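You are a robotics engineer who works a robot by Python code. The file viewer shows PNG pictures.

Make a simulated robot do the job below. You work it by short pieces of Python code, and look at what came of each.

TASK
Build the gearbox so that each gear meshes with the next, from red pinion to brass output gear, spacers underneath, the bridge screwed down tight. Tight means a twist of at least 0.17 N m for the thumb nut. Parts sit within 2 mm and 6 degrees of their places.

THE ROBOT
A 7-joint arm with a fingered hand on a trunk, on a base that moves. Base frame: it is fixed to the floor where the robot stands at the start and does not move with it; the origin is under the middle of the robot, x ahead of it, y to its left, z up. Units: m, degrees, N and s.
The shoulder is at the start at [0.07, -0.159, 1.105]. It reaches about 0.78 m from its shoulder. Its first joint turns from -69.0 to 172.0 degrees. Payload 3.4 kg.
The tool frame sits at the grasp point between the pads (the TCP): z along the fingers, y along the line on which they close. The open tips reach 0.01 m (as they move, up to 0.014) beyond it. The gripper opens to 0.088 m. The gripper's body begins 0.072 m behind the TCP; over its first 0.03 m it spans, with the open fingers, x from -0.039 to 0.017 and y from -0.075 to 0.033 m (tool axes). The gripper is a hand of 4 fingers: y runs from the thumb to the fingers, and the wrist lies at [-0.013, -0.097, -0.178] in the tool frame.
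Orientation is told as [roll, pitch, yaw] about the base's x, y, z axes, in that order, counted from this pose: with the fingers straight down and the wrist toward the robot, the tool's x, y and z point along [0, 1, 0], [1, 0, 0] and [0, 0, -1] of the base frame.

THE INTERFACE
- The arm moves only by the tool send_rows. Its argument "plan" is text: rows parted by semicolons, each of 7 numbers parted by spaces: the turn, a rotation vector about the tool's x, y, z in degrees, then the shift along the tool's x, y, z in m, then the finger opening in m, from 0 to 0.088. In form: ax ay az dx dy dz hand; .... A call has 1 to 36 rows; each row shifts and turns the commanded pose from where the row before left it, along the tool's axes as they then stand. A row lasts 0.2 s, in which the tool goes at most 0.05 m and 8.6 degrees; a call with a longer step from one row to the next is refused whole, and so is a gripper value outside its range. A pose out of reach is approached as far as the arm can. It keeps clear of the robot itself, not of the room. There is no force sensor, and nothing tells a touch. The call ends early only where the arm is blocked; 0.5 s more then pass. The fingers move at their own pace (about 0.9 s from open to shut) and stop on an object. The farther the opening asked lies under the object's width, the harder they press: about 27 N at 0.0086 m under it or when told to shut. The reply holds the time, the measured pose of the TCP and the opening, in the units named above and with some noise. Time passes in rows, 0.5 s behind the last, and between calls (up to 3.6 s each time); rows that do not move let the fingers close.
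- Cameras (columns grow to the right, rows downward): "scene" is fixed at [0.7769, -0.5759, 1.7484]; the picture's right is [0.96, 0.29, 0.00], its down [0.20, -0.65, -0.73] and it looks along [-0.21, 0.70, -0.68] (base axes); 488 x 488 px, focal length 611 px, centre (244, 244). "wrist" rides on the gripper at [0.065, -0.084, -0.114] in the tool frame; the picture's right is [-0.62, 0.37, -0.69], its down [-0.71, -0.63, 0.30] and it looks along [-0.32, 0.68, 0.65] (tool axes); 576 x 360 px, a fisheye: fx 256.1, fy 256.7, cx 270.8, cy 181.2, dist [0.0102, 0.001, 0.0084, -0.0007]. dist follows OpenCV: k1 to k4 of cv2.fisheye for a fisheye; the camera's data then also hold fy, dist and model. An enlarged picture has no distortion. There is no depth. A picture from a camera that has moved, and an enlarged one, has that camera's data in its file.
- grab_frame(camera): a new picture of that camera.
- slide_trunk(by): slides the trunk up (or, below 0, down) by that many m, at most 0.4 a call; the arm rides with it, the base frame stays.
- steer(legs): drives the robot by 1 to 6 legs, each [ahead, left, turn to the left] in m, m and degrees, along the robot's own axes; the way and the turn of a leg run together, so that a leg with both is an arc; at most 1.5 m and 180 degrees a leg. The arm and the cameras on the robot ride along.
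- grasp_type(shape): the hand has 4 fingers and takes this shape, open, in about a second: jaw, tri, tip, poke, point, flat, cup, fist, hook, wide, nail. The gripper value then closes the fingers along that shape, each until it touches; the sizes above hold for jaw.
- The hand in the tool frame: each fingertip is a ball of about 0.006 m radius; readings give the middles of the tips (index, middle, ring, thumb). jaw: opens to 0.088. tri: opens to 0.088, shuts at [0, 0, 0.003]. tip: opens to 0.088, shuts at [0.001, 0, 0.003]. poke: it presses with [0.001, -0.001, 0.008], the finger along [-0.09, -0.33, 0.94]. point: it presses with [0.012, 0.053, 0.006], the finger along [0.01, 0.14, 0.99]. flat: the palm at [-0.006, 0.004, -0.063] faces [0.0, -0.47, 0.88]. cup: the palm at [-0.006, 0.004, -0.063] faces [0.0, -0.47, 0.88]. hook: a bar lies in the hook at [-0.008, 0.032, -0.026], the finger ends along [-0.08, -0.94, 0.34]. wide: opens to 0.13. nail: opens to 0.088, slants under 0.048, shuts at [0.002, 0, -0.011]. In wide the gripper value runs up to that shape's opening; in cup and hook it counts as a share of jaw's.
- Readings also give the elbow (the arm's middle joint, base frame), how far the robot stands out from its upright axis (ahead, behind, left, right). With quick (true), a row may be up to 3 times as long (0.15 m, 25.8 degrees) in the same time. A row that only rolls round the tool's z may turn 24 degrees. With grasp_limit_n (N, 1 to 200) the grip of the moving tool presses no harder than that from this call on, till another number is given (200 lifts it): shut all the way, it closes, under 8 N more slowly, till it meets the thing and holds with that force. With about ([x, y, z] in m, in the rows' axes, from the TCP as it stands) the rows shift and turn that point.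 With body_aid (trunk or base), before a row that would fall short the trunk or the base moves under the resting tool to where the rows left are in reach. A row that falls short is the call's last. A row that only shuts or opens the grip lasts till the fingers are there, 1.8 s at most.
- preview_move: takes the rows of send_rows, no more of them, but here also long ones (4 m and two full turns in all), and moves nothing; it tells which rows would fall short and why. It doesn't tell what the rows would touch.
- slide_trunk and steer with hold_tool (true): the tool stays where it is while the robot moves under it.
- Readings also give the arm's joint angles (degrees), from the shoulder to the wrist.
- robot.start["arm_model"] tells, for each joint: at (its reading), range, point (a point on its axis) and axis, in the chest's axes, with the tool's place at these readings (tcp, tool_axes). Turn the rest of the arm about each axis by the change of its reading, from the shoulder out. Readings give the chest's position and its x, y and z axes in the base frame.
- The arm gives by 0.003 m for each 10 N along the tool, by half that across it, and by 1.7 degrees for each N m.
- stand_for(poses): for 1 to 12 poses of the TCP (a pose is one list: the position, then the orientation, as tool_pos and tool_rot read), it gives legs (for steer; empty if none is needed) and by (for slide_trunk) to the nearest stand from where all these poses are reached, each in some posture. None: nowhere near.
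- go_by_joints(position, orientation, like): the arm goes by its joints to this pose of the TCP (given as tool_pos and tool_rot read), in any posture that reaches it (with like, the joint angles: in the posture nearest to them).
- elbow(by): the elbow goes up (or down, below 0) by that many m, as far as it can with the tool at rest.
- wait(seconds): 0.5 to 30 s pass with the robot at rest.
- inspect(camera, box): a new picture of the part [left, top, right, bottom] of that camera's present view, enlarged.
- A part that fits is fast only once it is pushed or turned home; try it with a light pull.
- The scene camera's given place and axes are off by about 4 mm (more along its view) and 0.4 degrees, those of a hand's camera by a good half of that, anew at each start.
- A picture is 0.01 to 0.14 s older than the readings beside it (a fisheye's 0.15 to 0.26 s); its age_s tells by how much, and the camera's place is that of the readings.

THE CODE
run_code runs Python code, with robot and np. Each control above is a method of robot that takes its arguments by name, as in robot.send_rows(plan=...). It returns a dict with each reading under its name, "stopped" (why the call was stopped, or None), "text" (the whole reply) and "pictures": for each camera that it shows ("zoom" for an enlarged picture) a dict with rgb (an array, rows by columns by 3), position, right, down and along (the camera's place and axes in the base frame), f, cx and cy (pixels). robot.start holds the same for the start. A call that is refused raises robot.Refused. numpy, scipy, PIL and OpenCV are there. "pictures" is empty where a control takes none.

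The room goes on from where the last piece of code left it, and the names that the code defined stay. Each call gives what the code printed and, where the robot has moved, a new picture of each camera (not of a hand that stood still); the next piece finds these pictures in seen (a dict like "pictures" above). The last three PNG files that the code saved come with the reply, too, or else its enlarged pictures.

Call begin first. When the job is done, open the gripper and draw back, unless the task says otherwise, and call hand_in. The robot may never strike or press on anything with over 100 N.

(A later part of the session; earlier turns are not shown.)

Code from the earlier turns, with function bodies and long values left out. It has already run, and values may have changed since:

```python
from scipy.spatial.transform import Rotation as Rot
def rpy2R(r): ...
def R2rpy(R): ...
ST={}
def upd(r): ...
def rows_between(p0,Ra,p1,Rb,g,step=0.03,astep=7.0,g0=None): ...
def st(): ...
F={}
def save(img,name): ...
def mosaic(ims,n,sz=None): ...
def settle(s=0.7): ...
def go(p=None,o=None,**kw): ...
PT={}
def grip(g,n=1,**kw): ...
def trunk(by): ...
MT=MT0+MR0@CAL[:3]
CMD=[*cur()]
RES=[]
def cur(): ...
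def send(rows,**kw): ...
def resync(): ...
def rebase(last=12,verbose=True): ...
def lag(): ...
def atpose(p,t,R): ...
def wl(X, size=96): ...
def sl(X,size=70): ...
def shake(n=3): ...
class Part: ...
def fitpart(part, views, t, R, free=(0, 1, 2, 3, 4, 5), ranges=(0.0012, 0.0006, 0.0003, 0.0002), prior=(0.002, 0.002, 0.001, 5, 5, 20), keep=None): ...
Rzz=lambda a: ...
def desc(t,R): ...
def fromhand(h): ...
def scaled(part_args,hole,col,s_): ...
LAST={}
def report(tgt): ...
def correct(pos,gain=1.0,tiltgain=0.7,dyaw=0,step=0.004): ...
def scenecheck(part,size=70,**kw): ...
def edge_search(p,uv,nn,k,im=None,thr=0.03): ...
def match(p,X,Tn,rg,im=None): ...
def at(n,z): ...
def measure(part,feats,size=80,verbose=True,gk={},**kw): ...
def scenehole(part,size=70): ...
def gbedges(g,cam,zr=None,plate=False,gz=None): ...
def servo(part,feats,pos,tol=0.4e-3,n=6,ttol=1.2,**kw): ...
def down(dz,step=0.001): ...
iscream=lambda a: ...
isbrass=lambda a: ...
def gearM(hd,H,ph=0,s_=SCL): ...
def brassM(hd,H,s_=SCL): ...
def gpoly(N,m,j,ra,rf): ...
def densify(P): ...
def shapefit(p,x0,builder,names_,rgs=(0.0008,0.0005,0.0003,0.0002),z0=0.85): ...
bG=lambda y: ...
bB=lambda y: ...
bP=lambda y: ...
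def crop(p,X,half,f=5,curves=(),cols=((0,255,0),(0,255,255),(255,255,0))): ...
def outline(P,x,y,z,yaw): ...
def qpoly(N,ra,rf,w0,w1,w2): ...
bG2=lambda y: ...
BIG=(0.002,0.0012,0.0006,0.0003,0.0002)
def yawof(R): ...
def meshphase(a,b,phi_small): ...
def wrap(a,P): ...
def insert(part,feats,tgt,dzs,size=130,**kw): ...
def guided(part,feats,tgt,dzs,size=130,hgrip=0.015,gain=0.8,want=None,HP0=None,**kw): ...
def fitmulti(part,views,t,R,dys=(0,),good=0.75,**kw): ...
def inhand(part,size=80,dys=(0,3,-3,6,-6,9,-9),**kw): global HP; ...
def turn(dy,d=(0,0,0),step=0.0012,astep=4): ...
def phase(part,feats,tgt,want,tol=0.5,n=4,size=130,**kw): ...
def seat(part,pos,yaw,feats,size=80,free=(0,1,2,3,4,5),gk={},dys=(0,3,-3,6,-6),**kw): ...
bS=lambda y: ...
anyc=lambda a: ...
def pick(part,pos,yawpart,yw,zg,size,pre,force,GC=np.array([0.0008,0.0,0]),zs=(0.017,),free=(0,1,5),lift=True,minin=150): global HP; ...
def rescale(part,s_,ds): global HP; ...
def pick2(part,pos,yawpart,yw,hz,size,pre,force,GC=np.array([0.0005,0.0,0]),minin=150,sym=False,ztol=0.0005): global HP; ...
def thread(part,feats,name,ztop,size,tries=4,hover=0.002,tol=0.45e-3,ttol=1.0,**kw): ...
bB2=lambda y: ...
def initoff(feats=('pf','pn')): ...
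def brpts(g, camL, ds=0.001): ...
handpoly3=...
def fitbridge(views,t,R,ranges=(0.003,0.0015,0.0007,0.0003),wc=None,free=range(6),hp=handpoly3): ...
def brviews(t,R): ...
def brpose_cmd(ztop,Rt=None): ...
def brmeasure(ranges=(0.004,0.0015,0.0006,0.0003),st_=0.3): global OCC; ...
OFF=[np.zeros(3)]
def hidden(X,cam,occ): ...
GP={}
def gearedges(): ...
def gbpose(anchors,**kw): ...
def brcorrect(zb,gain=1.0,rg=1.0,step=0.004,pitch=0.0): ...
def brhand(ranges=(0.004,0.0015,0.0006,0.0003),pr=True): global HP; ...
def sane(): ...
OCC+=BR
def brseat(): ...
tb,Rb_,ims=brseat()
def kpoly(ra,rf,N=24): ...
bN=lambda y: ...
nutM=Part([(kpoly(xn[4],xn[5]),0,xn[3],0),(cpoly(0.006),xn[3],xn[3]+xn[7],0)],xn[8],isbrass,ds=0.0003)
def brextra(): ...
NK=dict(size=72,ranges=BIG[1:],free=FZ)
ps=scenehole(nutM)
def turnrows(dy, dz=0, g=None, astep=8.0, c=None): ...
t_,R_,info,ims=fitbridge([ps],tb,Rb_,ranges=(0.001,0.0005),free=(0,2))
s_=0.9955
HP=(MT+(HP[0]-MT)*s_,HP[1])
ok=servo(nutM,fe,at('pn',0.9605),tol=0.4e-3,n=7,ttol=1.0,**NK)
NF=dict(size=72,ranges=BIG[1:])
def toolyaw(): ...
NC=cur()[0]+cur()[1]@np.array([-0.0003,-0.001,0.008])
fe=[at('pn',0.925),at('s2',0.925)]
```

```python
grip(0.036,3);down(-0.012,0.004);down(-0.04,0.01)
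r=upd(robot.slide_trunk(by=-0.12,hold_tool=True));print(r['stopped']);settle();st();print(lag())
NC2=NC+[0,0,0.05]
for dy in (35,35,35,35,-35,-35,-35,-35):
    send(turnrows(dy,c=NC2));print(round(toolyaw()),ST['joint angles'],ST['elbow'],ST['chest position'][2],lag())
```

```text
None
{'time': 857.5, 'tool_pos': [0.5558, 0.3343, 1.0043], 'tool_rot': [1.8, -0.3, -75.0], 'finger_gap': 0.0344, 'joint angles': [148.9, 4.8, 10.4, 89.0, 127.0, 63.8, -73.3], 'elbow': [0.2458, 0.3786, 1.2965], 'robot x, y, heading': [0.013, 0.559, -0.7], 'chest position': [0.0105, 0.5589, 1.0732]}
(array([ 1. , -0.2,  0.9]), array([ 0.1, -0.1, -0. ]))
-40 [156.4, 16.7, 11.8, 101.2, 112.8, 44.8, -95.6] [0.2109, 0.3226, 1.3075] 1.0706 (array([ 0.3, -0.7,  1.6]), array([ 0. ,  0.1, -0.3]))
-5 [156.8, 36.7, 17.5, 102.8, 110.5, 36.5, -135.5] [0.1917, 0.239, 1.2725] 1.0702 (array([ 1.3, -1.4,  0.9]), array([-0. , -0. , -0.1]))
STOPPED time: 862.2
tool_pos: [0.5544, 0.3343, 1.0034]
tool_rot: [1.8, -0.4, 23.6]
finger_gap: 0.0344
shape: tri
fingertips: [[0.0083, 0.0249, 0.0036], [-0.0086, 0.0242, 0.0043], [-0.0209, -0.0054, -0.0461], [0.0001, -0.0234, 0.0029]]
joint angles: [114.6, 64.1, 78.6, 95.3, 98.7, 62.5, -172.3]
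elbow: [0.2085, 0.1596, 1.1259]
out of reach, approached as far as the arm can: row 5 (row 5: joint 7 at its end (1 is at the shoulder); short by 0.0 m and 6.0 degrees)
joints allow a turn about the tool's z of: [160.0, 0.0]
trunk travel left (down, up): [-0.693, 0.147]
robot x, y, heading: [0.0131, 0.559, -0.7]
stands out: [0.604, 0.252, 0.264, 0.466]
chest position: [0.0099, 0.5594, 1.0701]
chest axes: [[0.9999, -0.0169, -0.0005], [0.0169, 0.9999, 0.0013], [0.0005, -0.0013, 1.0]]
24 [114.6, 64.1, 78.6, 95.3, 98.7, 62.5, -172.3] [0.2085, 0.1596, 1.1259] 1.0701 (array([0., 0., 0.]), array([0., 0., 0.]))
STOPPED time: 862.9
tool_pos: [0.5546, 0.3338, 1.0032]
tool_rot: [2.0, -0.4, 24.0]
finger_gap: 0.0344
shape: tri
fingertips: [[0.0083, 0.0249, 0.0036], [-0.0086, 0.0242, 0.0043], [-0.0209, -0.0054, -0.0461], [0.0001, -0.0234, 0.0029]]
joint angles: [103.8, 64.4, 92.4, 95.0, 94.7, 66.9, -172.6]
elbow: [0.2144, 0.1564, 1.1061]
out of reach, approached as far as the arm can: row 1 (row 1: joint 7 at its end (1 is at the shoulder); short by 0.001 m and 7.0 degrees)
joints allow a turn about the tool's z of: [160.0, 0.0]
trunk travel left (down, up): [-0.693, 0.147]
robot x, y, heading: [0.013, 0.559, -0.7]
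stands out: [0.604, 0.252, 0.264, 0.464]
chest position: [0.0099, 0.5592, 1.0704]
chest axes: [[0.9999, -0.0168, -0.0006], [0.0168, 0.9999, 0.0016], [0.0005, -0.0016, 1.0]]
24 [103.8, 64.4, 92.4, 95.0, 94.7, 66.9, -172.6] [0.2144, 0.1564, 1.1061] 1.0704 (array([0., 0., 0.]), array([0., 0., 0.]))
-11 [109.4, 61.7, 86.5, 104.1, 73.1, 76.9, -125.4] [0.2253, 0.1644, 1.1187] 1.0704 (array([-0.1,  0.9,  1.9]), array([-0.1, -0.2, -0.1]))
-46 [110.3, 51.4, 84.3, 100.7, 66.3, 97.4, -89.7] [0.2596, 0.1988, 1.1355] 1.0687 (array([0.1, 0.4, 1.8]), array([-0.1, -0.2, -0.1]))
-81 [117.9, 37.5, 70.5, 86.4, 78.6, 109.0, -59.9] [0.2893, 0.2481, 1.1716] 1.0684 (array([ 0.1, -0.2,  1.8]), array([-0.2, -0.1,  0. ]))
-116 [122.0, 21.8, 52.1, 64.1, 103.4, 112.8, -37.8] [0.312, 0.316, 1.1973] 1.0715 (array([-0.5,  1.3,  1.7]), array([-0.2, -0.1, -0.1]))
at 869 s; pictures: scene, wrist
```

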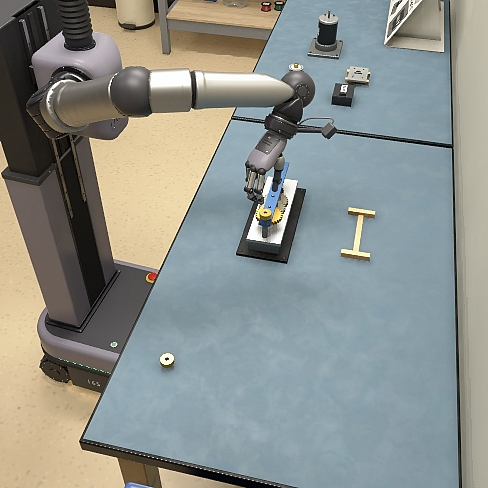

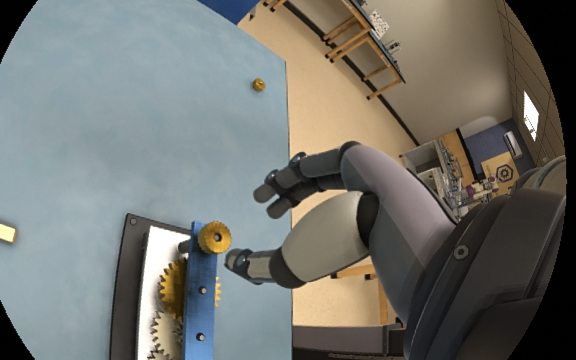

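```python
t,R=cur();go(t+[0,0,0.03],R=R);go([0.56,0.28,1.06],[0,0,-10],step=0.02);trunk(0.08);settle();resync();st()
q=np.array(ST['joint angles']);like=q.copy();like[4]-=180;like[5]*=-1;like[6]+=180
r=upd(robot.go_by_joints(position=list(cur()[0]),orientation=[0,0,-10],like=list(like)));print(r['stopped']);settle();resync();st()
trunk(-0.06);settle();resync();shake(2);rebase()
go([*F['pn'][:2],1.0],[0,0,0],step=0.02)
NC2=cur()[0]
for dy in (35,35,-35,-35,-35,-35,35,35,35,35,-35,-35):
    send(turnrows(dy,c=NC2));print(round(toolyaw()),ST['joint angles'],ST['elbow'],ST['chest position'][2],lag())
```

```text
{'time': 876.5, 'tool_pos': [0.5607, 0.279, 1.1405], 'tool_rot': [0.2, -0.2, -10.3], 'finger_gap': 0.0344, 'joint angles': [145.3, 55.2, 46.7, 92.9, 95.1, 65.0, -139.1], 'elbow': [0.1906, 0.1811, 1.2809], 'robot x, y, heading': [0.0131, 0.559, -0.7], 'chest position': [0.0106, 0.5595, 1.1485]}
None
{'time': 881.4, 'tool_pos': [0.5605, 0.2781, 1.1415], 'tool_rot': [0.2, 0.1, -9.9], 'finger_gap': 0.0344, 'joint angles': [147.8, 53.7, 42.5, 92.4, -82.2, -62.7, 39.6], 'elbow': [0.1894, 0.1831, 1.2936], 'robot x, y, heading': [0.013, 0.559, -0.7], 'chest position': [0.0106, 0.5595, 1.1489]}
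rebase 5 [0.98 1.24 0.16] [-0.13  0.04 -0.06] sd [0.78 0.67 0.51] [0.14 0.07 0.1 ]
35 [131.8, 59.6, 50.7, 93.6, -63.0, -50.8, -12.5] [0.2043, 0.1694, 1.1825] 1.0901 (array([ 0.3, -0.3, -0.5]), array([ 0.1, -0.1,  0.2]))
70 [118.9, 53.5, 61.7, 74.3, -41.3, -69.8, -59.8] [0.2467, 0.1896, 1.1682] 1.0901 (array([ 0.5, -0.2, -0.1]), array([0.1, 0.1, 0. ]))
35 [131.3, 59.5, 50.9, 93.5, -63.1, -50.6, -12.1] [0.206, 0.1665, 1.185] 1.0912 (array([-0.6,  0.9, -1. ]), array([ 0.2,  0. , -0.1]))
0 [142.9, 53.2, 38.2, 104.0, -88.8, -49.5, 45.0] [0.2004, 0.1822, 1.2242] 1.0901 (array([ 0.6, -0.6, -0.9]), array([ 0.2, -0.1,  0.1]))
-35 [142.9, 40.7, 36.3, 103.1, -94.1, -64.8, 87.1] [0.2286, 0.2314, 1.254] 1.0897 (array([ 0.8, -0.5, -1.2]), array([ 0.2, -0.1,  0. ]))
-70 [137.7, 27.8, 36.3, 91.6, -82.5, -81.4, 113.7] [0.2616, 0.2856, 1.2643] 1.0916 (array([ 0.7, -0.2, -1.5]), array([ 0.1, -0.1, -0. ]))
-35 [143.1, 40.0, 35.7, 103.1, -93.7, -64.4, 87.3] [0.2288, 0.231, 1.2578] 1.091 (array([0.3, 0.1, 0.1]), array([ 0. ,  0. , -0.1]))
0 [143.1, 53.1, 37.9, 104.3, -89.2, -49.3, 45.6] [0.2016, 0.185, 1.2217] 1.0906 (array([ 0.6, -0.4, -1.9]), array([ 0.1, -0.3, -0.1]))
35 [132.1, 59.3, 49.9, 93.7, -62.7, -50.2, -12.5] [0.2053, 0.1686, 1.1827] 1.0908 (array([ 0.4,  0. , -0.3]), array([ 0.1, -0.1,  0.1]))
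70 [119.1, 53.5, 61.2, 74.4, -40.9, -69.5, -60.1] [0.2425, 0.1854, 1.1694] 1.0908 (array([ 0.6, -0.5, -0.1]), array([ 0.3, -0.1, -0.1]))
35 [131.4, 59.5, 50.6, 93.5, -63.1, -50.3, -12.4] [0.2063, 0.1683, 1.1844] 1.0916 (array([-0.8, -1. , -1.2]), array([ 0.1, -0. , -0.2]))
0 [143.2, 52.9, 37.7, 103.8, -88.2, -49.3, 44.7] [0.2004, 0.1864, 1.2223] 1.0904 (array([-0.7, -1. , -1.5]), array([0.2, 0.1, 0.1]))
at 906 s; pictures: scene, wrist
```

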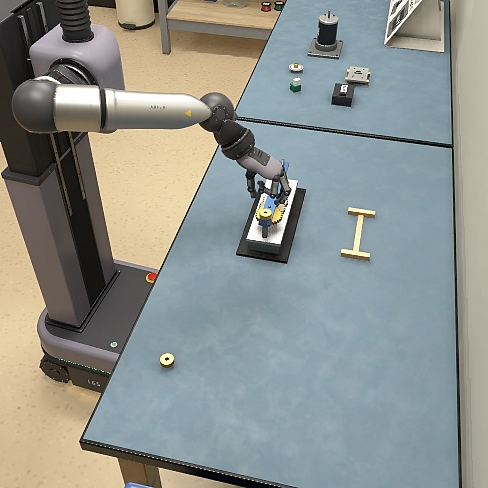

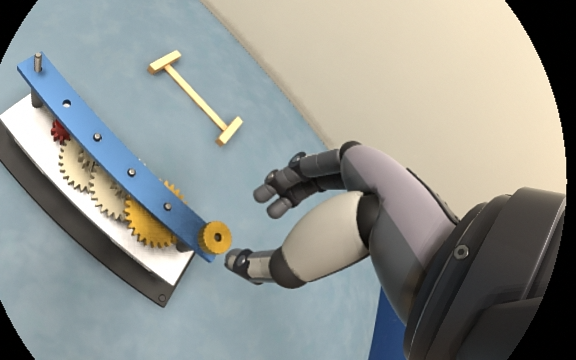

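```python
def initgear(n='s3'):
    M,t,R=GP[n];p=wl(t+[0,0,0.008],120);tq,Rq,info,ims=fitmulti(M,[p],t-OFF[0],R,(0,),free=(0,1,2,5),ranges=(0.003,)+BIG);print('init',info,(t-tq)*1000);OFF[0]=t-tq
OFF[0]=np.zeros(3);settle(0.5);initgear()
NUT={'pn':dict(z=0.9458,yaw=0.0),'pf':dict(z=0.9463,yaw=0.0)}
FE={'pn':[at('pn',0.925),at('s2',0.925)],'pf':[at('pf',0.925),at('s1',0.925)]}
def nutlook(n,pr=True,dys=(0,4,-4,7.5),gb=True):
    global OCC
    settle(0.5);N=NUT[n];keep=list(OCC);OCC=keep+[(*F[k][:2],0.0135,NUT[k]['z']-0.005,NUT[k]['z']+0.0105) for k in NUT if NUT[k].get('on')]
    try: Tt,ims=gbpose(FE[n],verbose=False,size=130,hp=handpoly3)
    finally: OCC=keep
    p=atpose(wl(at(n,N['z']+0.005),72),*Tt);best=None
    for dy in dys:
        o=fitpart(nutM,[p],at(n,N['z']),Rzz(N['yaw']+dy),free=(0,1,2,5),ranges=BIG[1:])
        if best is None or o[2]['inl']>best[2]['inl']: best=o
        if best[2]['inl']>290: break
    t,R,info,im=best;d=(t-p['position']);zs=t[2]+d[2]*(d[:2]@(F[n][:2]-t[:2]))/(d[:2]@d[:2])   # slide along the line of sight onto the stud's axis
    assert info['inl']>170 and np.linalg.norm(t[:2]-F[n][:2])<0.002,(info,t)
    N['z']=zs;dyaw=wrap(yawof(R)-N['yaw'],15);N['yaw']+=dyaw;LAST.update(T=Tt,ims=ims,im=im[0],p=p)
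    N['h']=Tt[1].T@(at(n,zs)-Tt[0]);N['tyaw']=R2rpy(Tt[1])[2]
    if pr: print(n,'toolyaw %.2f'%N['tyaw'],'z %.2f'%(zs*1000),'(fit %.2f)'%(t[2]*1000),'knurl %.2f'%(N['yaw']%15),'in tool',(N['h']*1000).round(2),info['inl'],'true-cmd',((Tt[0]-CMD[0])*1000).round(2),'gb',LAST['gb'].split()[2])
    return N
NH=np.array([-0.0002,-0.0006,0.0078])
def centre(n,yaw,dz=0,tol=0.0007,tries=3):
    for i in range(tries):
        R=rpy2R([0,0,yaw]);off=LAST['T'][0]-LAST['cmd'] if 'cmd' in LAST and i else OFF[0]
        go(at(n,NUT[n]['z']+dz)-R@NH-off,R=R,step=0.005,astep=8);N=nutlook(n);LAST['cmd']=cur()[0]
        if np.abs(N['h']-NH-[0,0,dz]).max()<tol: break
def stroke(n,y0=60,ang=120,force=7):
    t,R=cur();c=t+R@NH
    send(turnrows(y0-toolyaw(),c=c,astep=8.4)) if abs(y0-toolyaw())>1 else None
    N=nutlook(n,pr=False);LAST['cmd']=cur()[0]
    if np.abs(N['h']-NH).max()>0.0008:
        t,R=cur();go(t+R@(N['h']-NH)*0.8,R=R,step=0.002)
    grip(0.0,4,grasp_limit_n=force);t,R=cur();c=t+R@NH
    send(turnrows(-ang,-ang/360*0.001,c=c,astep=6));NUT[n]['z']-=ang/360*0.001;NUT[n]['yaw']-=ang
    grip(0.036,3);nutlook(n)
NUT['pn']['on']=True
nutlook('pn');LAST.pop('cmd',None)
centre('pn',60,0.015,tries=1);centre('pn',60)
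for i in range(3): stroke('pn')
save(mosaic([LAST['im']]+LAST['ims'],3,500),'a.png')
```

```text
init {'n': 376, 'inl': 336, 'med': 0.025207140352415877} [ 0.7506 -0.228  -0.6472]
pn toolyaw 0.15 z 945.51 (fit 945.52) knurl 11.55 in tool [ 0.23 -0.76 54.18] 378 true-cmd [ 0.78 -0.15 -0.31] gb inl=526
pn toolyaw 60.00 z 946.02 (fit 946.11) knurl 11.33 in tool [-0.9  -0.73 22.83] 336 true-cmd [0.08 0.19 0.06] gb inl=447
pn toolyaw 59.94 z 945.99 (fit 946.16) knurl 11.55 in tool [-0.28  0.21  7.25] 335 true-cmd [-0.09 -0.68 -0.8 ] gb inl=386
pn toolyaw 59.95 z 946.01 (fit 946.09) knurl 11.52 in tool [-0.33  0.2   7.53] 327 true-cmd [-0.65 -1.34 -1.04] gb inl=401
pn toolyaw 59.92 z 945.99 (fit 946.20) knurl 11.42 in tool [-0.38 -0.73  7.73] 318 true-cmd [-0.78 -1.17 -1.14] gb inl=399
pn toolyaw -59.95 z 945.22 (fit 945.42) knurl 14.93 in tool [-0.97 -1.39  8.28] 323 true-cmd [ 0.38 -1.63 -1.  ] gb inl=261
pn toolyaw -60.10 z 944.86 (fit 944.90) knurl 4.45 in tool [-0.5  -1.79  8.92] 331 true-cmd [ 0.65 -1.82  0.4 ] gb inl=269
pn toolyaw -60.11 z 944.53 (fit 944.53) knurl 7.07 in tool [-1.14 -1.32  9.64] 331 true-cmd [ 0.57 -2.65  1.09] gb inl=270
at 950 s; pictures: scene, wrist, a.png
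```

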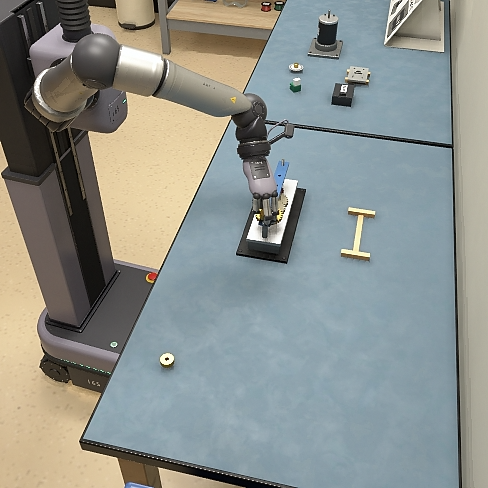

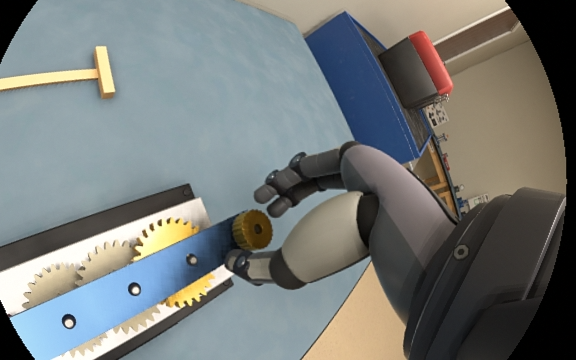

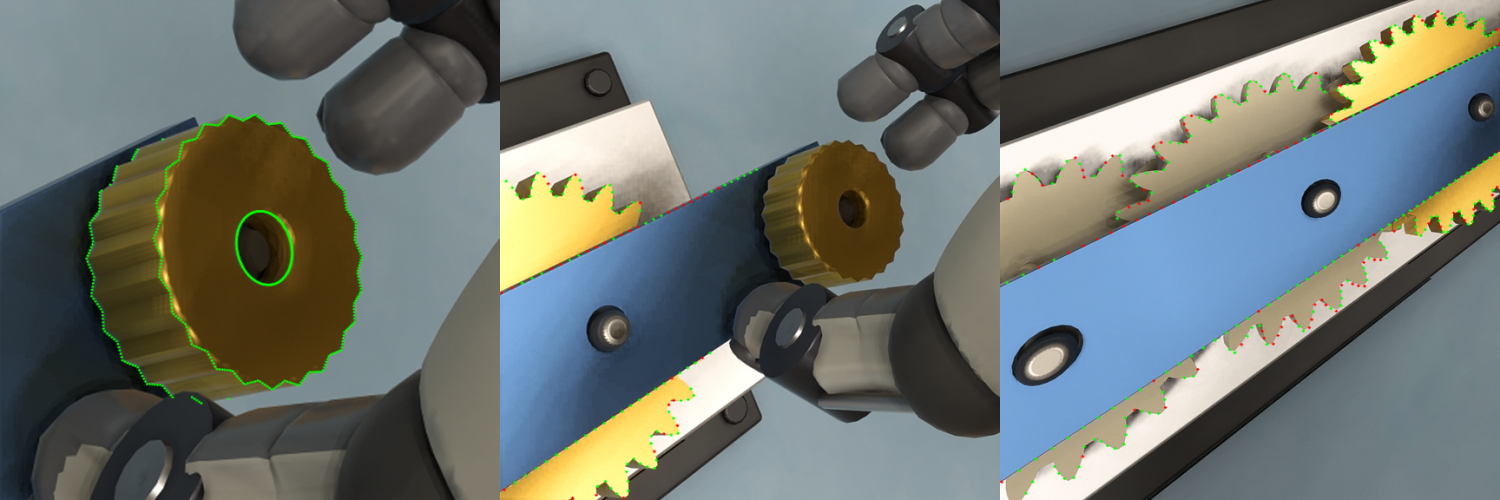

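```python
hist=[NUT['pn']['z']]
for i in range(6):
    stroke('pn');hist.append(NUT['pn']['z'])
    if hist[-2]-hist[-1]<0.00012: print('slowed');break
print(np.diff(hist)*1000);st()
save(mosaic([LAST['im'],crop(sl(at('pn',0.945),70),at('pn',0.942),120,3)],2,600),'a.png')
```

```text
pn toolyaw -59.90 z 944.25 (fit 944.22) knurl 11.84 in tool [-0.91 -2.18  8.46] 353 true-cmd [ 1.02 -2.89  0.94] gb inl=260
pn toolyaw -60.24 z 942.14 (fit 941.81) knurl 0.71 in tool [-0.17 -2.26  7.8 ] 332 true-cmd [ 0.45 -4.3  -1.42] gb inl=111
pn toolyaw -60.10 z 943.81 (fit 943.81) knurl 4.84 in tool [-1.   -3.26  7.43] 329 true-cmd [ 1.76 -4.58  0.23] gb inl=310
slowed
[-0.2808 -2.1083  1.6701]
{'time': 989.9, 'tool_pos': [0.5557, 0.3329, 0.9515], 'tool_rot': [-0.2, -0.1, -60.1], 'finger_gap': 0.0361, 'joint angles': [140.5, 20.8, 22.5, 97.4, -80.4, -62.1, 111.5], 'elbow': [0.2669, 0.3088, 1.2776], 'robot x, y, heading': [0.013, 0.559, -0.7], 'chest position': [0.012, 0.5589, 1.0898]}
at 990 s; pictures: scene, wrist, a.png
```

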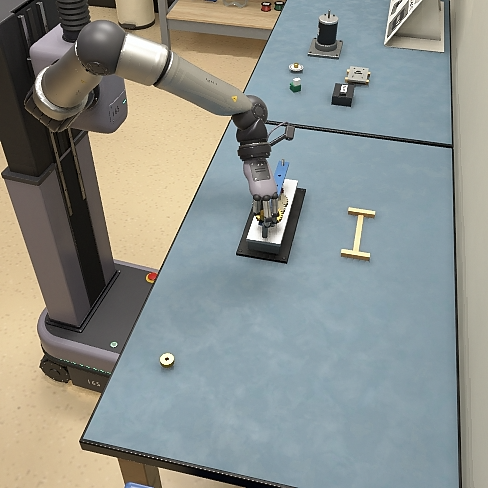

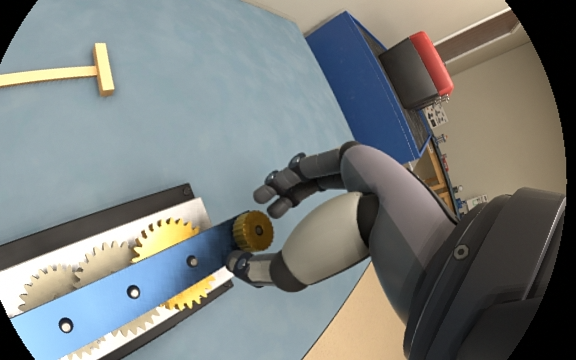

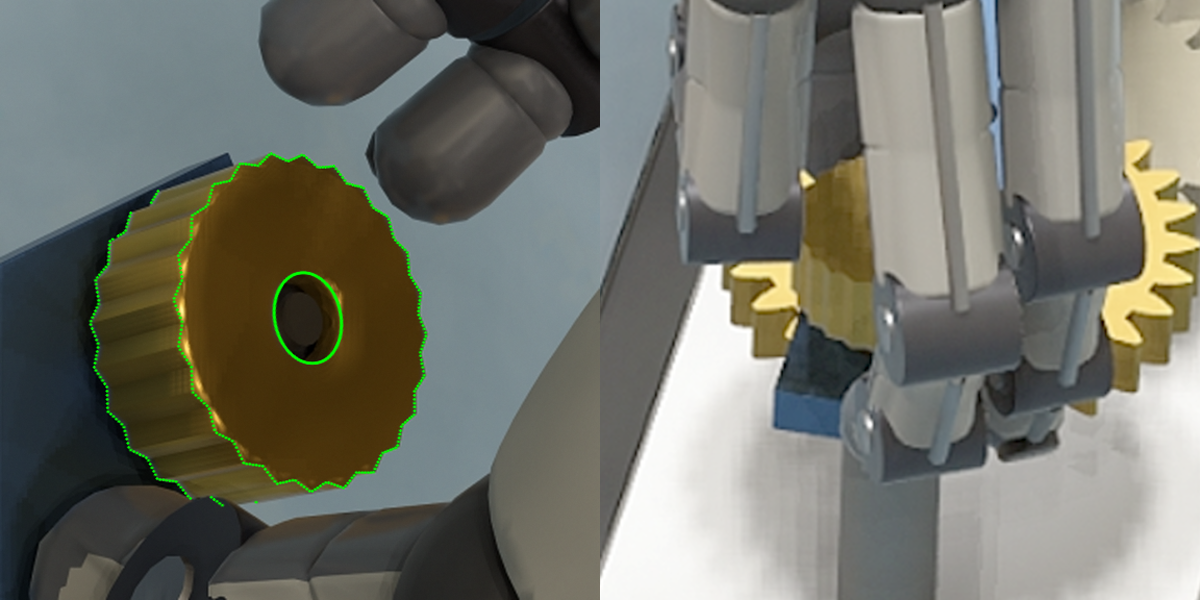

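```python
def anchor():
    d=LAST['T'][0]-CMD[0];CMD[0]=CMD[0]+d;OFF[0]=np.zeros(3);RES.clear();RES.append(np.zeros(6))
def addshift(rows,d):
    R=cur()[1].copy();out=[]
    for r in rows:
        r=list(r);r[3:6]=np.array(r[3:6])+R.T@np.array(d)/len(rows);out.append(r);R=R@Rot.from_rotvec(np.radians(r[:3])).as_matrix()
    return out
FF={'pn':np.array([-0.0013,0.001,0]),'pf':np.zeros(3)}
def tostart(n,y0=60):
    t,R=cur();dy=y0-toolyaw()
    if abs(dy)>1: send(addshift(turnrows(dy,c=t+R@NH,astep=8.4),-FF[n]*dy/120))
    for i in range(3):
        N=nutlook(n);anchor()
        if np.abs(N['h']-NH).max()<0.0008: break
        t,R=cur();go(t+R@(N['h']-NH)*0.85,R=R,step=0.002)
    return N
def twist(n,ang=120,force=7,astep=6):
    grip(0.0,4,grasp_limit_n=force);t,R=cur()
    send(addshift(turnrows(-ang,-ang/360*0.001,c=t+R@NH,astep=astep),FF[n]*ang/120));NUT[n]['z']-=ang/360*0.001;NUT[n]['yaw']-=ang
    grip(0.036,3)
anchor();hist=[]
for i in range(6):
    hist.append(tostart('pn')['z'])
    if len(hist)>1 and hist[-2]-hist[-1]<0.00012: print('slowed');break
    twist('pn')
    if i<2: nutlook('pn')
print(np.diff(hist)*1000);st()
save(mosaic([LAST['im'],crop(sl(at('pn',0.945),70),at('pn',0.942),120,3)],2,600),'a.png')
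```

```text
pn toolyaw 60.00 z 944.05 (fit 944.05) knurl 4.79 in tool [2.79 1.19 8.68] 322 true-cmd [-1.7  -0.16  1.51] gb inl=419
pn toolyaw 59.91 z 943.97 (fit 943.95) knurl 4.74 in tool [-0.1  -0.06  8.22] 337 true-cmd [-0.44 -0.05  0.21] gb inl=398
pn toolyaw -59.94 z 943.30 (fit 943.14) knurl 11.28 in tool [-0.65 -0.39  7.83] 308 true-cmd [ 1.75 -0.05 -0.71] gb inl=267
pn toolyaw 59.93 z 943.71 (fit 943.78) knurl 11.23 in tool [-0.89 -1.04  8.12] 343 true-cmd [-0.19  1.24 -0.02] gb inl=395
pn toolyaw -59.96 z 943.08 (fit 943.29) knurl 0.95 in tool [-0.64  0.43  8.17] 300 true-cmd [ 1.51 -0.59 -0.24] gb inl=263
pn toolyaw 60.00 z 943.48 (fit 943.70) knurl 0.78 in tool [-1.31 -1.09  8.94] 331 true-cmd [-0.35  0.25  0.92] gb inl=396
pn toolyaw 59.93 z 943.38 (fit 943.52) knurl 0.82 in tool [ 0.6  -0.21  7.33] 323 true-cmd [ 0.61 -0.88 -0.74] gb inl=388
pn toolyaw 59.71 z 943.06 (fit 943.08) knurl 6.45 in tool [ 0.25 -0.49  7.85] 334 true-cmd [-0.17  0.43  0.53] gb inl=394
pn toolyaw 59.74 z 942.76 (fit 942.91) knurl 9.64 in tool [-0.29 -0.17  7.6 ] 320 true-cmd [-0.61  0.01 -0.2 ] gb inl=374
pn toolyaw 60.07 z 942.45 (fit 942.64) knurl 14.07 in tool [-0.87 -0.47  8.08] 298 true-cmd [-0.35  0.52  0.51] gb inl=394
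[-0.2677 -0.3243 -0.3256 -0.2975 -0.3078]
{'time': 1066.6, 'tool_pos': [0.5526, 0.3364, 0.9488], 'tool_rot': [0.2, 0.1, -60.2], 'finger_gap': 0.0338, 'joint angles': [143.6, 12.4, 14.3, 98.2, -71.5, -53.5, 110.2], 'elbow': [0.2619, 0.3451, 1.2997], 'robot x, y, heading': [0.013, 0.559, -0.7], 'chest position': [0.0114, 0.5594, 1.0906]}
at 1067 s; pictures: scene, wrist, a.png
```

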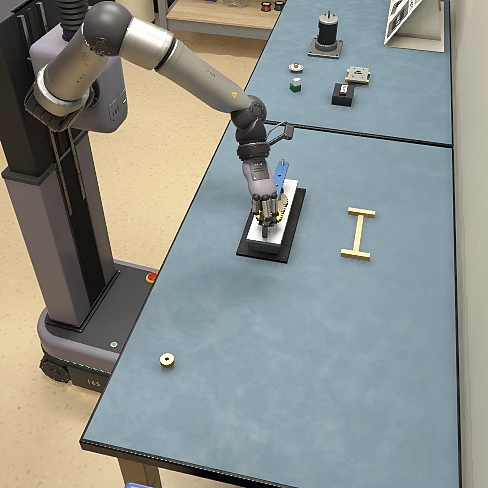

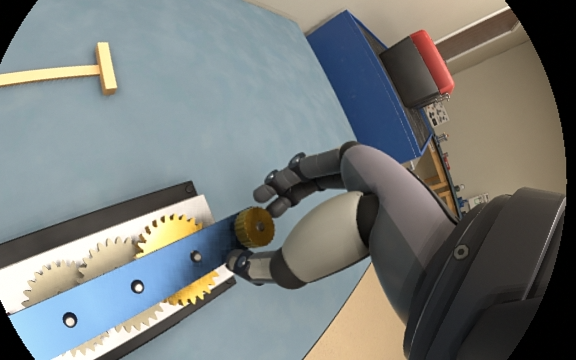

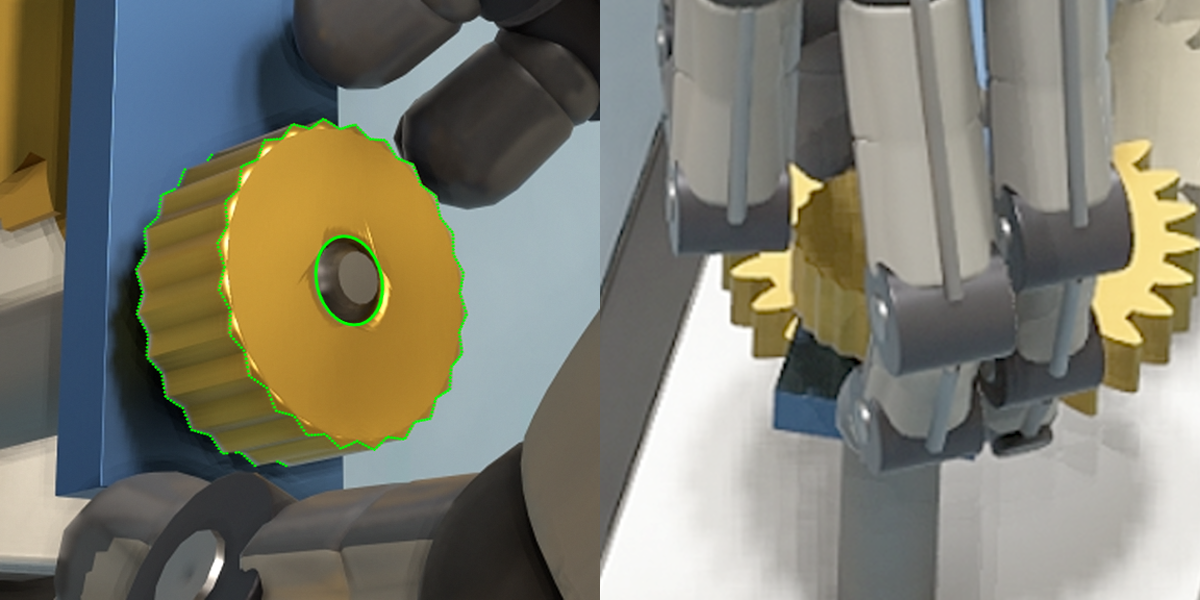

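```python
def relax_elbow(by=-0.1):
    r=upd(robot.elbow(by=by));settle(0.5);print('elbow',ST['elbow'],ST['joint angles'],r['stopped'])
t,R=cur();send(turnrows(60,c=t+R@NH,astep=8.4));down(-0.02,0.007);relax_elbow(-0.09);down(0.012,0.005);nutlook('pn');anchor();down(0.008,0.004)
def finetwist(n,force,steps,d=20,stop=True):
    grip(0.0,4,grasp_limit_n=force);N=nutlook(n,pr=False);print('closed: knurl %.2f z %.2f'%(N['yaw']%15,N['z']*1000),ST['finger_gap'],np.array(ST['fingertips'])[[0,1,3]].ravel()*1000);stalled=0
    for i in range(steps):
        y0=N['yaw'];t0=N['tyaw'];t,R=cur();send(addshift(turnrows(-d,-d/360*0.001,c=t+R@NH,astep=4),FF[n]*d/120));N['yaw']=y0-d+ (2.5 if d>=15 else d/2)
        N=nutlook(n,pr=False);mv=y0-N['yaw']
        print('hand %.2f nut %.2f  knurl %.2f z %.2f'%(t0-N['tyaw'],mv,N['yaw']%15,N['z']*1000),'yawlag %.2f'%(N['tyaw']-toolyaw()),(N['h']*1000).round(1),ST['finger_gap'],np.array(ST['fingertips'])[[0,1,3]].ravel()*1000)
        if d>=15 and abs(mv-d)>3.5: stalled+=1
        if stop and stalled>=2: break
    grip(0.036,3);nutlook(n);return stalled
tostart('pn');print(finetwist('pn',7,6))
save(mosaic([LAST['im'],crop(sl(at('pn',0.945),70),at('pn',0.942),120,3)],2,600),'a.png')
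```

```text
elbow [0.2095, 0.1733, 1.1893] [133.1, 57.8, 46.8, 105.7, -97.6, -52.3, 48.4] None
pn toolyaw -0.09 z 942.06 (fit 942.48) knurl 13.17 in tool [-1.12 -0.26 17.67] 317 true-cmd [ 1.62 -0.21  1.52] gb inl=373
pn toolyaw 59.98 z 942.40 (fit 942.57) knurl 13.11 in tool [-1.13 -1.21  9.23] 334 true-cmd [-0.84  0.5  -0.09] gb inl=392
pn toolyaw 59.94 z 942.34 (fit 942.50) knurl 13.03 in tool [-0.29 -0.57  7.36] 344 true-cmd [-0.02 -0.12 -0.71] gb inl=381
closed: knurl 13.15 z 942.35 0.0185 [  8.2  14.    4.1  -7.7  13.7   2.9  -1.7 -16.5   2.4]
hand 19.87 nut 15.35  knurl 12.79 z 942.28 yawlag 0.09 [-1.3 -0.6  7.8] 0.0178 [  8.5  12.7   3.2  -6.9  15.4   3.6  -1.7 -16.5   2.4]
hand 19.91 nut 15.98  knurl 11.81 z 942.18 yawlag 0.18 [ 0.7 -0.9  8.2] 0.0183 [  8.3  14.2   3.6  -7.2  14.1   3.2  -1.8 -16.4   1.7]
pn toolyaw 20.08 z 942.19 (fit 942.29) knurl 12.40 in tool [-1.44 -0.78  7.61] 315 true-cmd [0.24 0.87 0.2 ] gb inl=360
2
at 1087 s; pictures: scene, wrist, a.png
```

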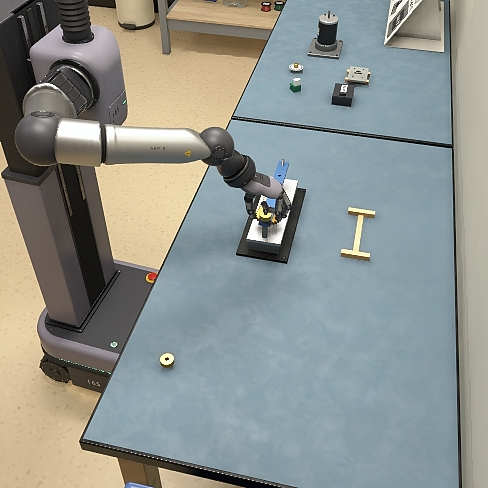

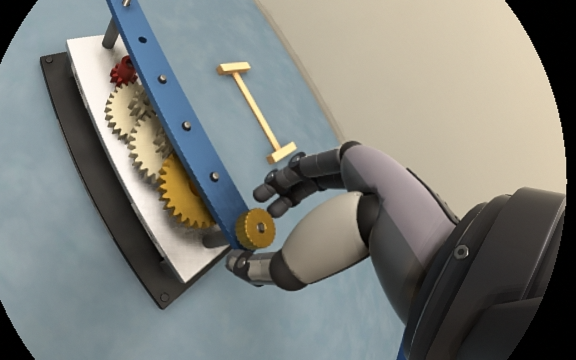

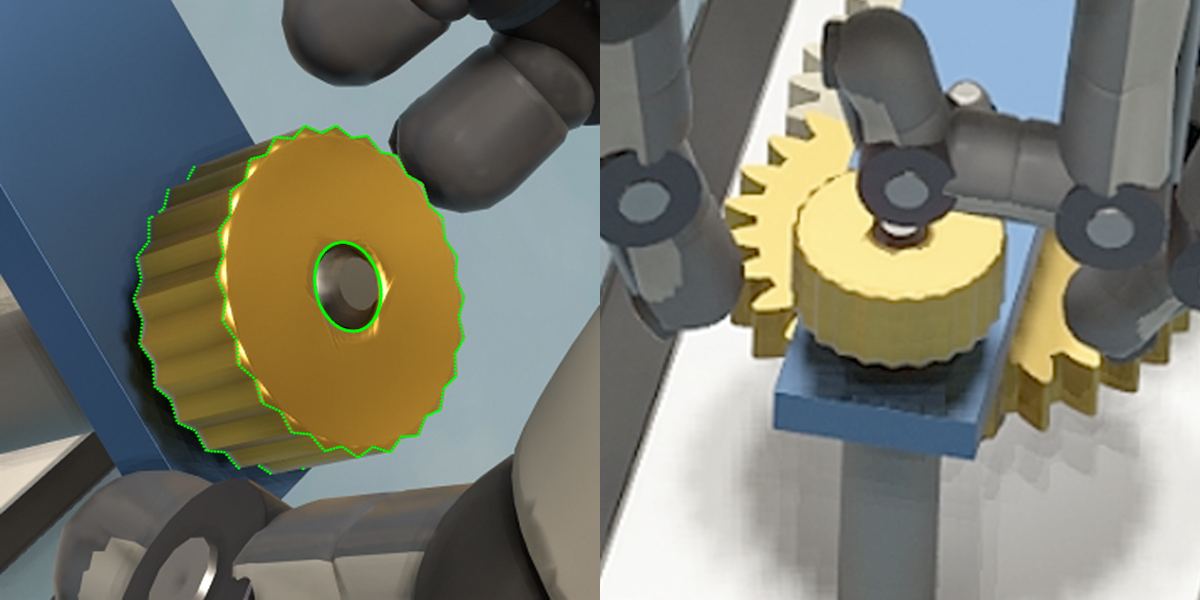

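```python
st()
```

```text
{'time': 1087.5, 'tool_pos': [0.5555, 0.3361, 0.9504], 'tool_rot': [0.1, -0.3, 20.1], 'finger_gap': 0.0357, 'joint angles': [130.1, 60.4, 46.2, 101.5, -82.7, -43.0, 16.0], 'elbow': [0.2073, 0.1605, 1.1754], 'robot x, y, heading': [0.0131, 0.559, -0.7], 'chest position': [0.0099, 0.5585, 1.0876]}
at 1087 s; pictures: none, as the robot has not moved
```

```python
down(-0.02,0.004);down(-0.04,0.01);settle(0.5);st()
print(PT['nut2'], NH, FE.keys(), FF, NUT, NK, NF)
```

```text
{'time': 1090.7, 'tool_pos': [0.555, 0.3343, 1.0091], 'tool_rot': [0.2, -0.3, 20.1], 'finger_gap': 0.0357, 'joint angles': [134.7, 59.7, 50.3, 98.6, -76.8, -51.1, 12.5], 'elbow': [0.1944, 0.1675, 1.1899], 'robot x, y, heading': [0.013, 0.559, -0.7], 'chest position': [0.0108, 0.558, 1.0887]}
[0.4664 0.0032 0.8647] [-0.0002 -0.0006  0.0078] dict_keys(['pn', 'pf']) {'pn': array([-0.0013,  0.001 ,  0.    ]), 'pf': array([0., 0., 0.])} {'pn': {'z': np.float64(0.9421854985534519), 'yaw': np.float64(-1427.6046508886316), 'on': True, 'h': array([-0.0014, -0.0008,  0.0076]), 'tyaw': np.float64(20.07960411547655)}, 'pf': {'z': 0.9463, 'yaw': 0.0}} {'size': 72, 'ranges': (0.0012, 0.0006, 0.0003, 0.0002), 'free': (0, 1, 3, 4, 5)} {'size': 72, 'ranges': (0.0012, 0.0006, 0.0003, 0.0002)}
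at 1091 s; pictures: scene, wrist
```

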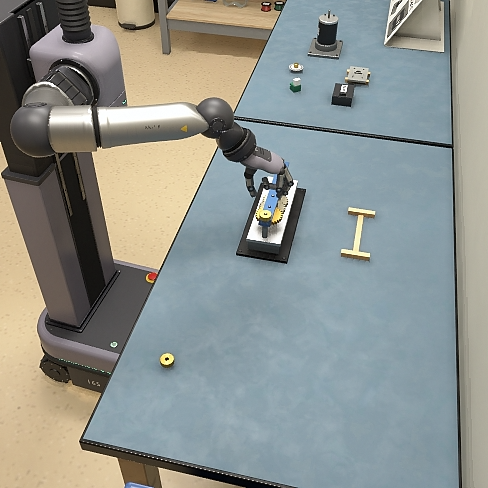

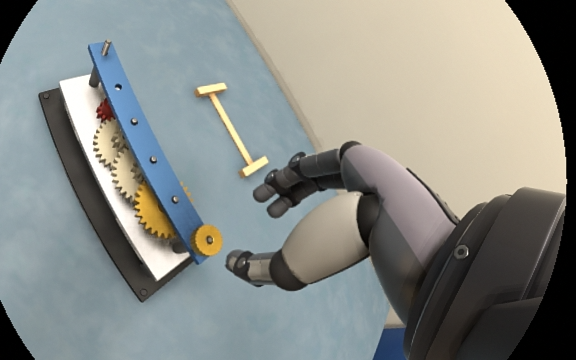

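```python
t,R=cur()
rows=rows_between(t,R,np.array([0.466,0.003,1.0]),rpy2R([0,0,0]),0.036,0.04,7)
rows+=rows_between(np.array([0.466,0.003,1.0]),rpy2R([0,0,0]),np.array([0.466,0.003,0.86]),rpy2R([0,0,0]),0.036,0.04,7)
pl=';'.join(' '.join('%.5f'%v for v in r) for r in rows)
print(robot.preview_move(plan=pl)['text'])
```

```text
every row is in reach
fingertips at the last pose, as now bent (base frame): [[0.491, 0.011, 0.856], [0.491, -0.005, 0.857], [0.461, -0.018, 0.906], [0.442, 0.003, 0.858]]
at 1091 s; pictures: scene, wrist
```

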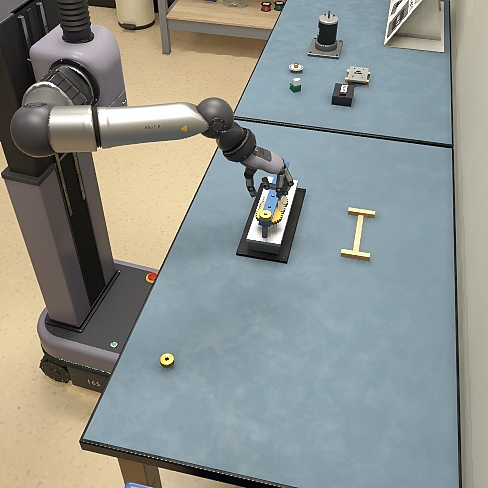

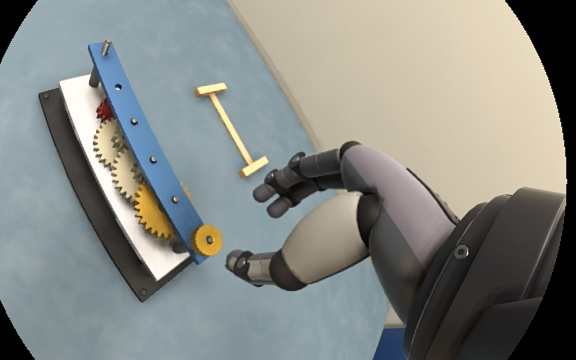

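```python
go([0.50,0.20,1.005],[0,0,10],step=0.025);st()
go([0.466,0.003,0.99],[0,0,0],step=0.025);st()
go([0.466,0.003,0.915],[0,0,0],step=0.015);settle(0.5);st()
p=wl([0.4664,0.0032,0.86],90)
t,R,info,ims=fitmulti(nutM,[p],np.array([0.4664,0.0032,0.8545]),Rzz(0),(0,4,-4,7.5),free=(0,1,2,5),ranges=(0.004,0.003)+BIG)
print(desc(t,R),info);save(ims[0],'a.png')
```

```text
{'time': 1093.1, 'tool_pos': [0.502, 0.2006, 1.0043], 'tool_rot': [0.3, -0.2, 10.1], 'finger_gap': 0.0357, 'joint angles': [146.8, 81.7, 44.7, 99.9, -84.4, -62.7, 5.5], 'elbow': [0.1238, 0.1281, 1.126], 'robot x, y, heading': [0.013, 0.559, -0.7], 'chest position': [0.0105, 0.5578, 1.0887]}
{'time': 1095.4, 'tool_pos': [0.4664, 0.003, 0.9888], 'tool_rot': [-0.1, -0.3, 0.1], 'finger_gap': 0.0357, 'joint angles': [147.5, 85.7, 43.5, 67.3, -77.2, -66.5, -22.7], 'elbow': [0.1132, 0.123, 1.1108], 'robot x, y, heading': [0.013, 0.559, -0.7], 'chest position': [0.0102, 0.5584, 1.0886]}
{'time': 1097.4, 'tool_pos': [0.4678, 0.0047, 0.9153], 'tool_rot': [-0.1, -0.3, 0.0], 'finger_gap': 0.0357, 'joint angles': [141.6, 88.9, 38.2, 70.2, -74.6, -55.3, -24.7], 'elbow': [0.1017, 0.1215, 1.0919], 'robot x, y, heading': [0.013, 0.559, -0.7], 'chest position': [0.0102, 0.5583, 1.0886]}
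t=[464.79   3.15 853.51] tilt=[0. 0.] yaw=5.3 {'n': 395, 'inl': 320, 'med': 0.029556245801919394}
at 1097 s; pictures: scene, wrist, a.png
```

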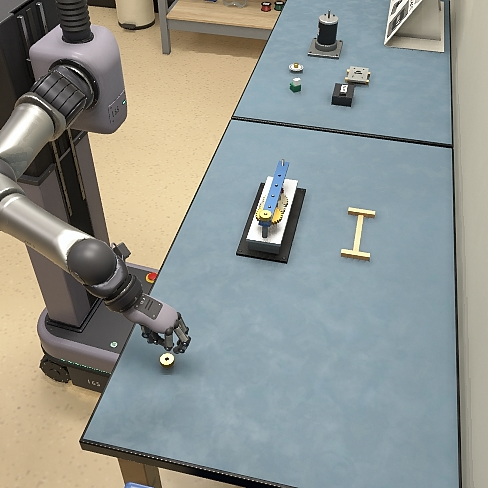

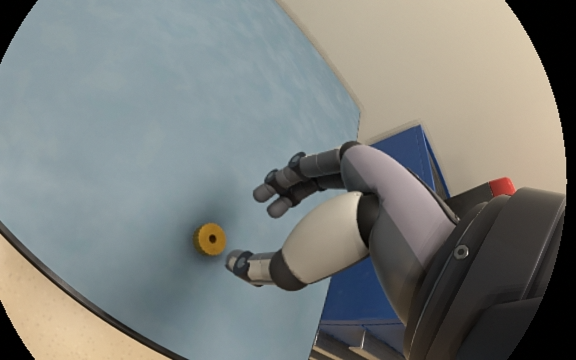

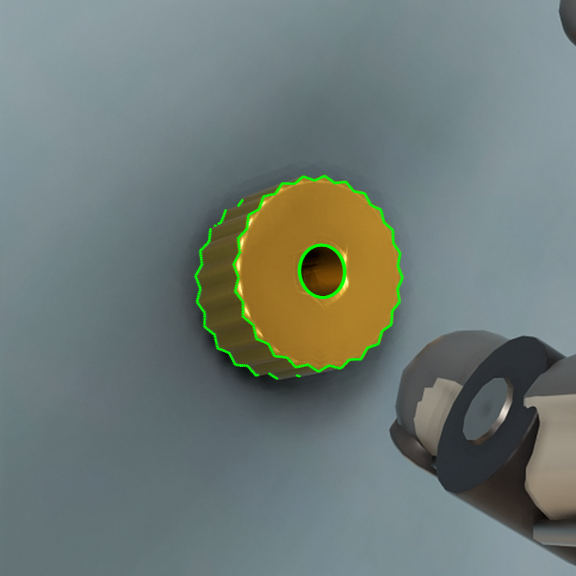

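```python
go([t[0],t[1],0.893],[0,0,0],step=0.008);settle(0.5)
p=wl(t+[0,0,0.005],72);t,R,info,ims=fitmulti(nutM,[p],t,R,(0,),free=(0,1,2,5),ranges=(0.003,)+BIG);print(desc(t,R),info)
good=pick2(nutM,t,yawof(R),yw=0,hz=0.008,size=72,pre=0.036,force=6,minin=150,ztol=0.0007);print(good);st()
```

```text
t=[464.16   4.32 853.9 ] tilt=[0. 0.] yaw=6.0 {'n': 372, 'inl': 358, 'med': 0.019760415102303447}
t=[464.5    4.72 854.36] tilt=[0. 0.] yaw=6.1 {'n': 362, 'inl': 344, 'med': 0.019954863597983534} [ 0.4   0.34 -0.46]
t=[464.74   4.63 855.14] tilt=[0. 0.] yaw=6.1 {'n': 373, 'inl': 360, 'med': 0.021574040809186845} [-0.09  0.24 -0.79]
t=[465.05   4.68 854.73] tilt=[0. 0.] yaw=6.2 {'n': 371, 'inl': 354, 'med': 0.01961877709303036} [0.05 0.31 0.42]
0.0185 [[0.0071, 0.0131, 0.0035], [-0.0069, 0.0135, 0.0025], [-0.0209, -0.0047, -0.0523], [-0.0015, -0.0191, 0.0017]]
closed t=[463.19   3.21 853.55] tilt=[-0.4   0.53] yaw=13.4 [-0.9236 -1.5451  9.5959] {'n': 244, 'inl': 221, 'med': 0.027237910327971834}
lifted t=[463.51   3.2  884.8 ] tilt=[-0.67  0.86] yaw=9.8 [-0.9287 -1.2313 10.3405] {'n': 290, 'inl': 271, 'med': 0.029236715945594224} [[0.0071, 0.0131, 0.0035], [-0.0073, 0.0129, 0.0044], [-0.0209, -0.0047, -0.0523], [-0.0004, -0.0186, 0.0022]]
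True
{'time': 1108.4, 'tool_pos': [0.465, 0.0026, 0.8944], 'tool_rot': [-0.1, -0.3, 0.0], 'finger_gap': 0.0179, 'joint angles': [140.1, 89.4, 36.4, 70.4, -73.2, -52.2, -26.0], 'elbow': [0.1065, 0.1211, 1.0874], 'robot x, y, heading': [0.013, 0.559, -0.7], 'chest position': [0.0102, 0.5582, 1.0886]}
at 1108 s; pictures: scene, wrist, a.png
```

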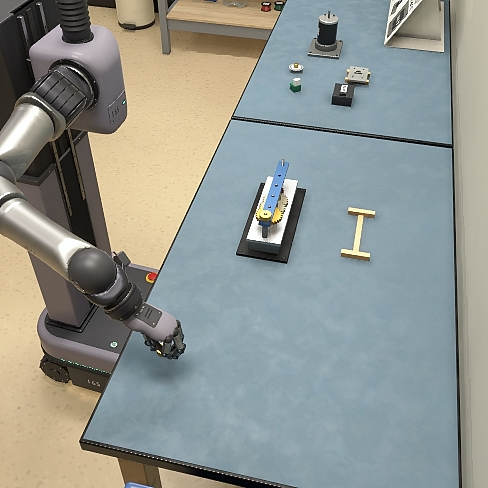

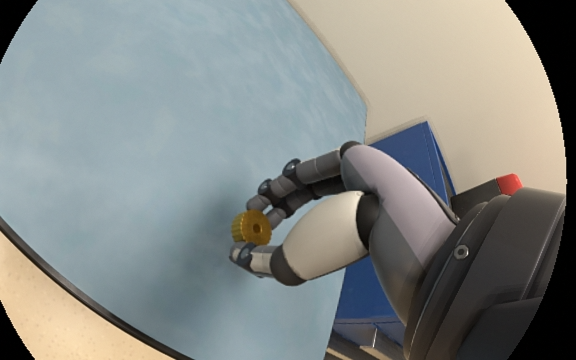

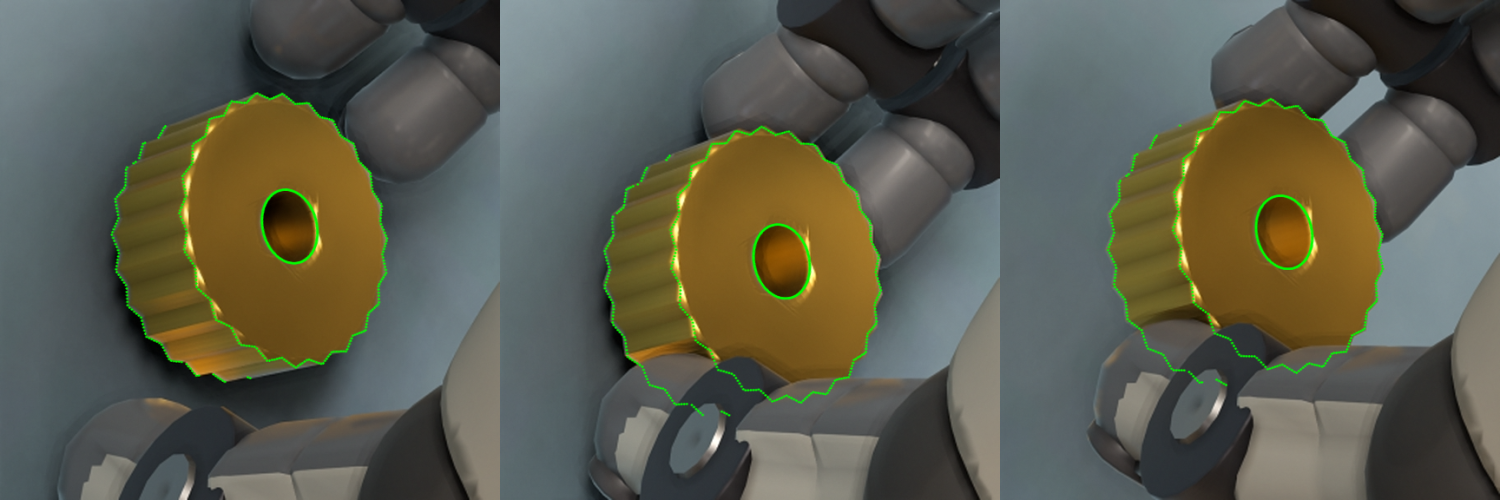

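```python
go([0.465,0.003,1.0],[0,0,0],step=0.015);settle(0.5)
info,im=inhand(nutM,72,ranges=BIG,dys=(0,3,-3));print(HP[0]*1000,info,desc(*fromhand(HP)))
go([0.50,0.20,1.01],[0,0,15],step=0.02);settle(0.5);st()
print(FE)
t,R=cur();P=np.array([0.5424,0.5271,1.0]);Q=np.array([0.5424,0.5271,0.95])
rows=rows_between(t,R,P,rpy2R([0,0,60]),0.0,0.15,20)+rows_between(P,rpy2R([0,0,60]),Q,rpy2R([0,0,60]),0.0,0.15,20)+rows_between(Q,rpy2R([0,0,60]),Q,rpy2R([0,0,-60]),0.0,0.15,8)
pl=';'.join(' '.join('%.5f'%v for v in r) for r in rows)
print(robot.preview_move(plan=pl)['text'])
```

```text
[-0.4599 -2.2527  9.186 ] {'n': 358, 'inl': 347, 'med': 0.01882466811606395} t=[462.74   2.54 990.81] tilt=[0.1  0.66] yaw=10.9
{'time': 1114.1, 'tool_pos': [0.5023, 0.1992, 1.0096], 'tool_rot': [-0.1, 0.0, 14.8], 'finger_gap': 0.0177, 'joint angles': [141.6, 81.8, 50.7, 97.9, -81.2, -63.9, -1.4], 'elbow': [0.126, 0.1295, 1.127], 'robot x, y, heading': [0.013, 0.559, -0.7], 'chest position': [0.0108, 0.5584, 1.091]}
{'pn': [array([0.5542, 0.3345, 0.925 ]), array([0.5494, 0.4123, 0.925 ])], 'pf': [array([0.5424, 0.5271, 0.925 ]), array([0.5471, 0.4494, 0.925 ])]}
every row is in reach
fingertips at the last pose, as now bent (base frame): [[0.557, 0.52, 0.947], [0.544, 0.512, 0.946], [0.523, 0.521, 1.003], [0.534, 0.543, 0.948]]
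at 1114 s; pictures: scene, wrist, 2413_zoom.png
```

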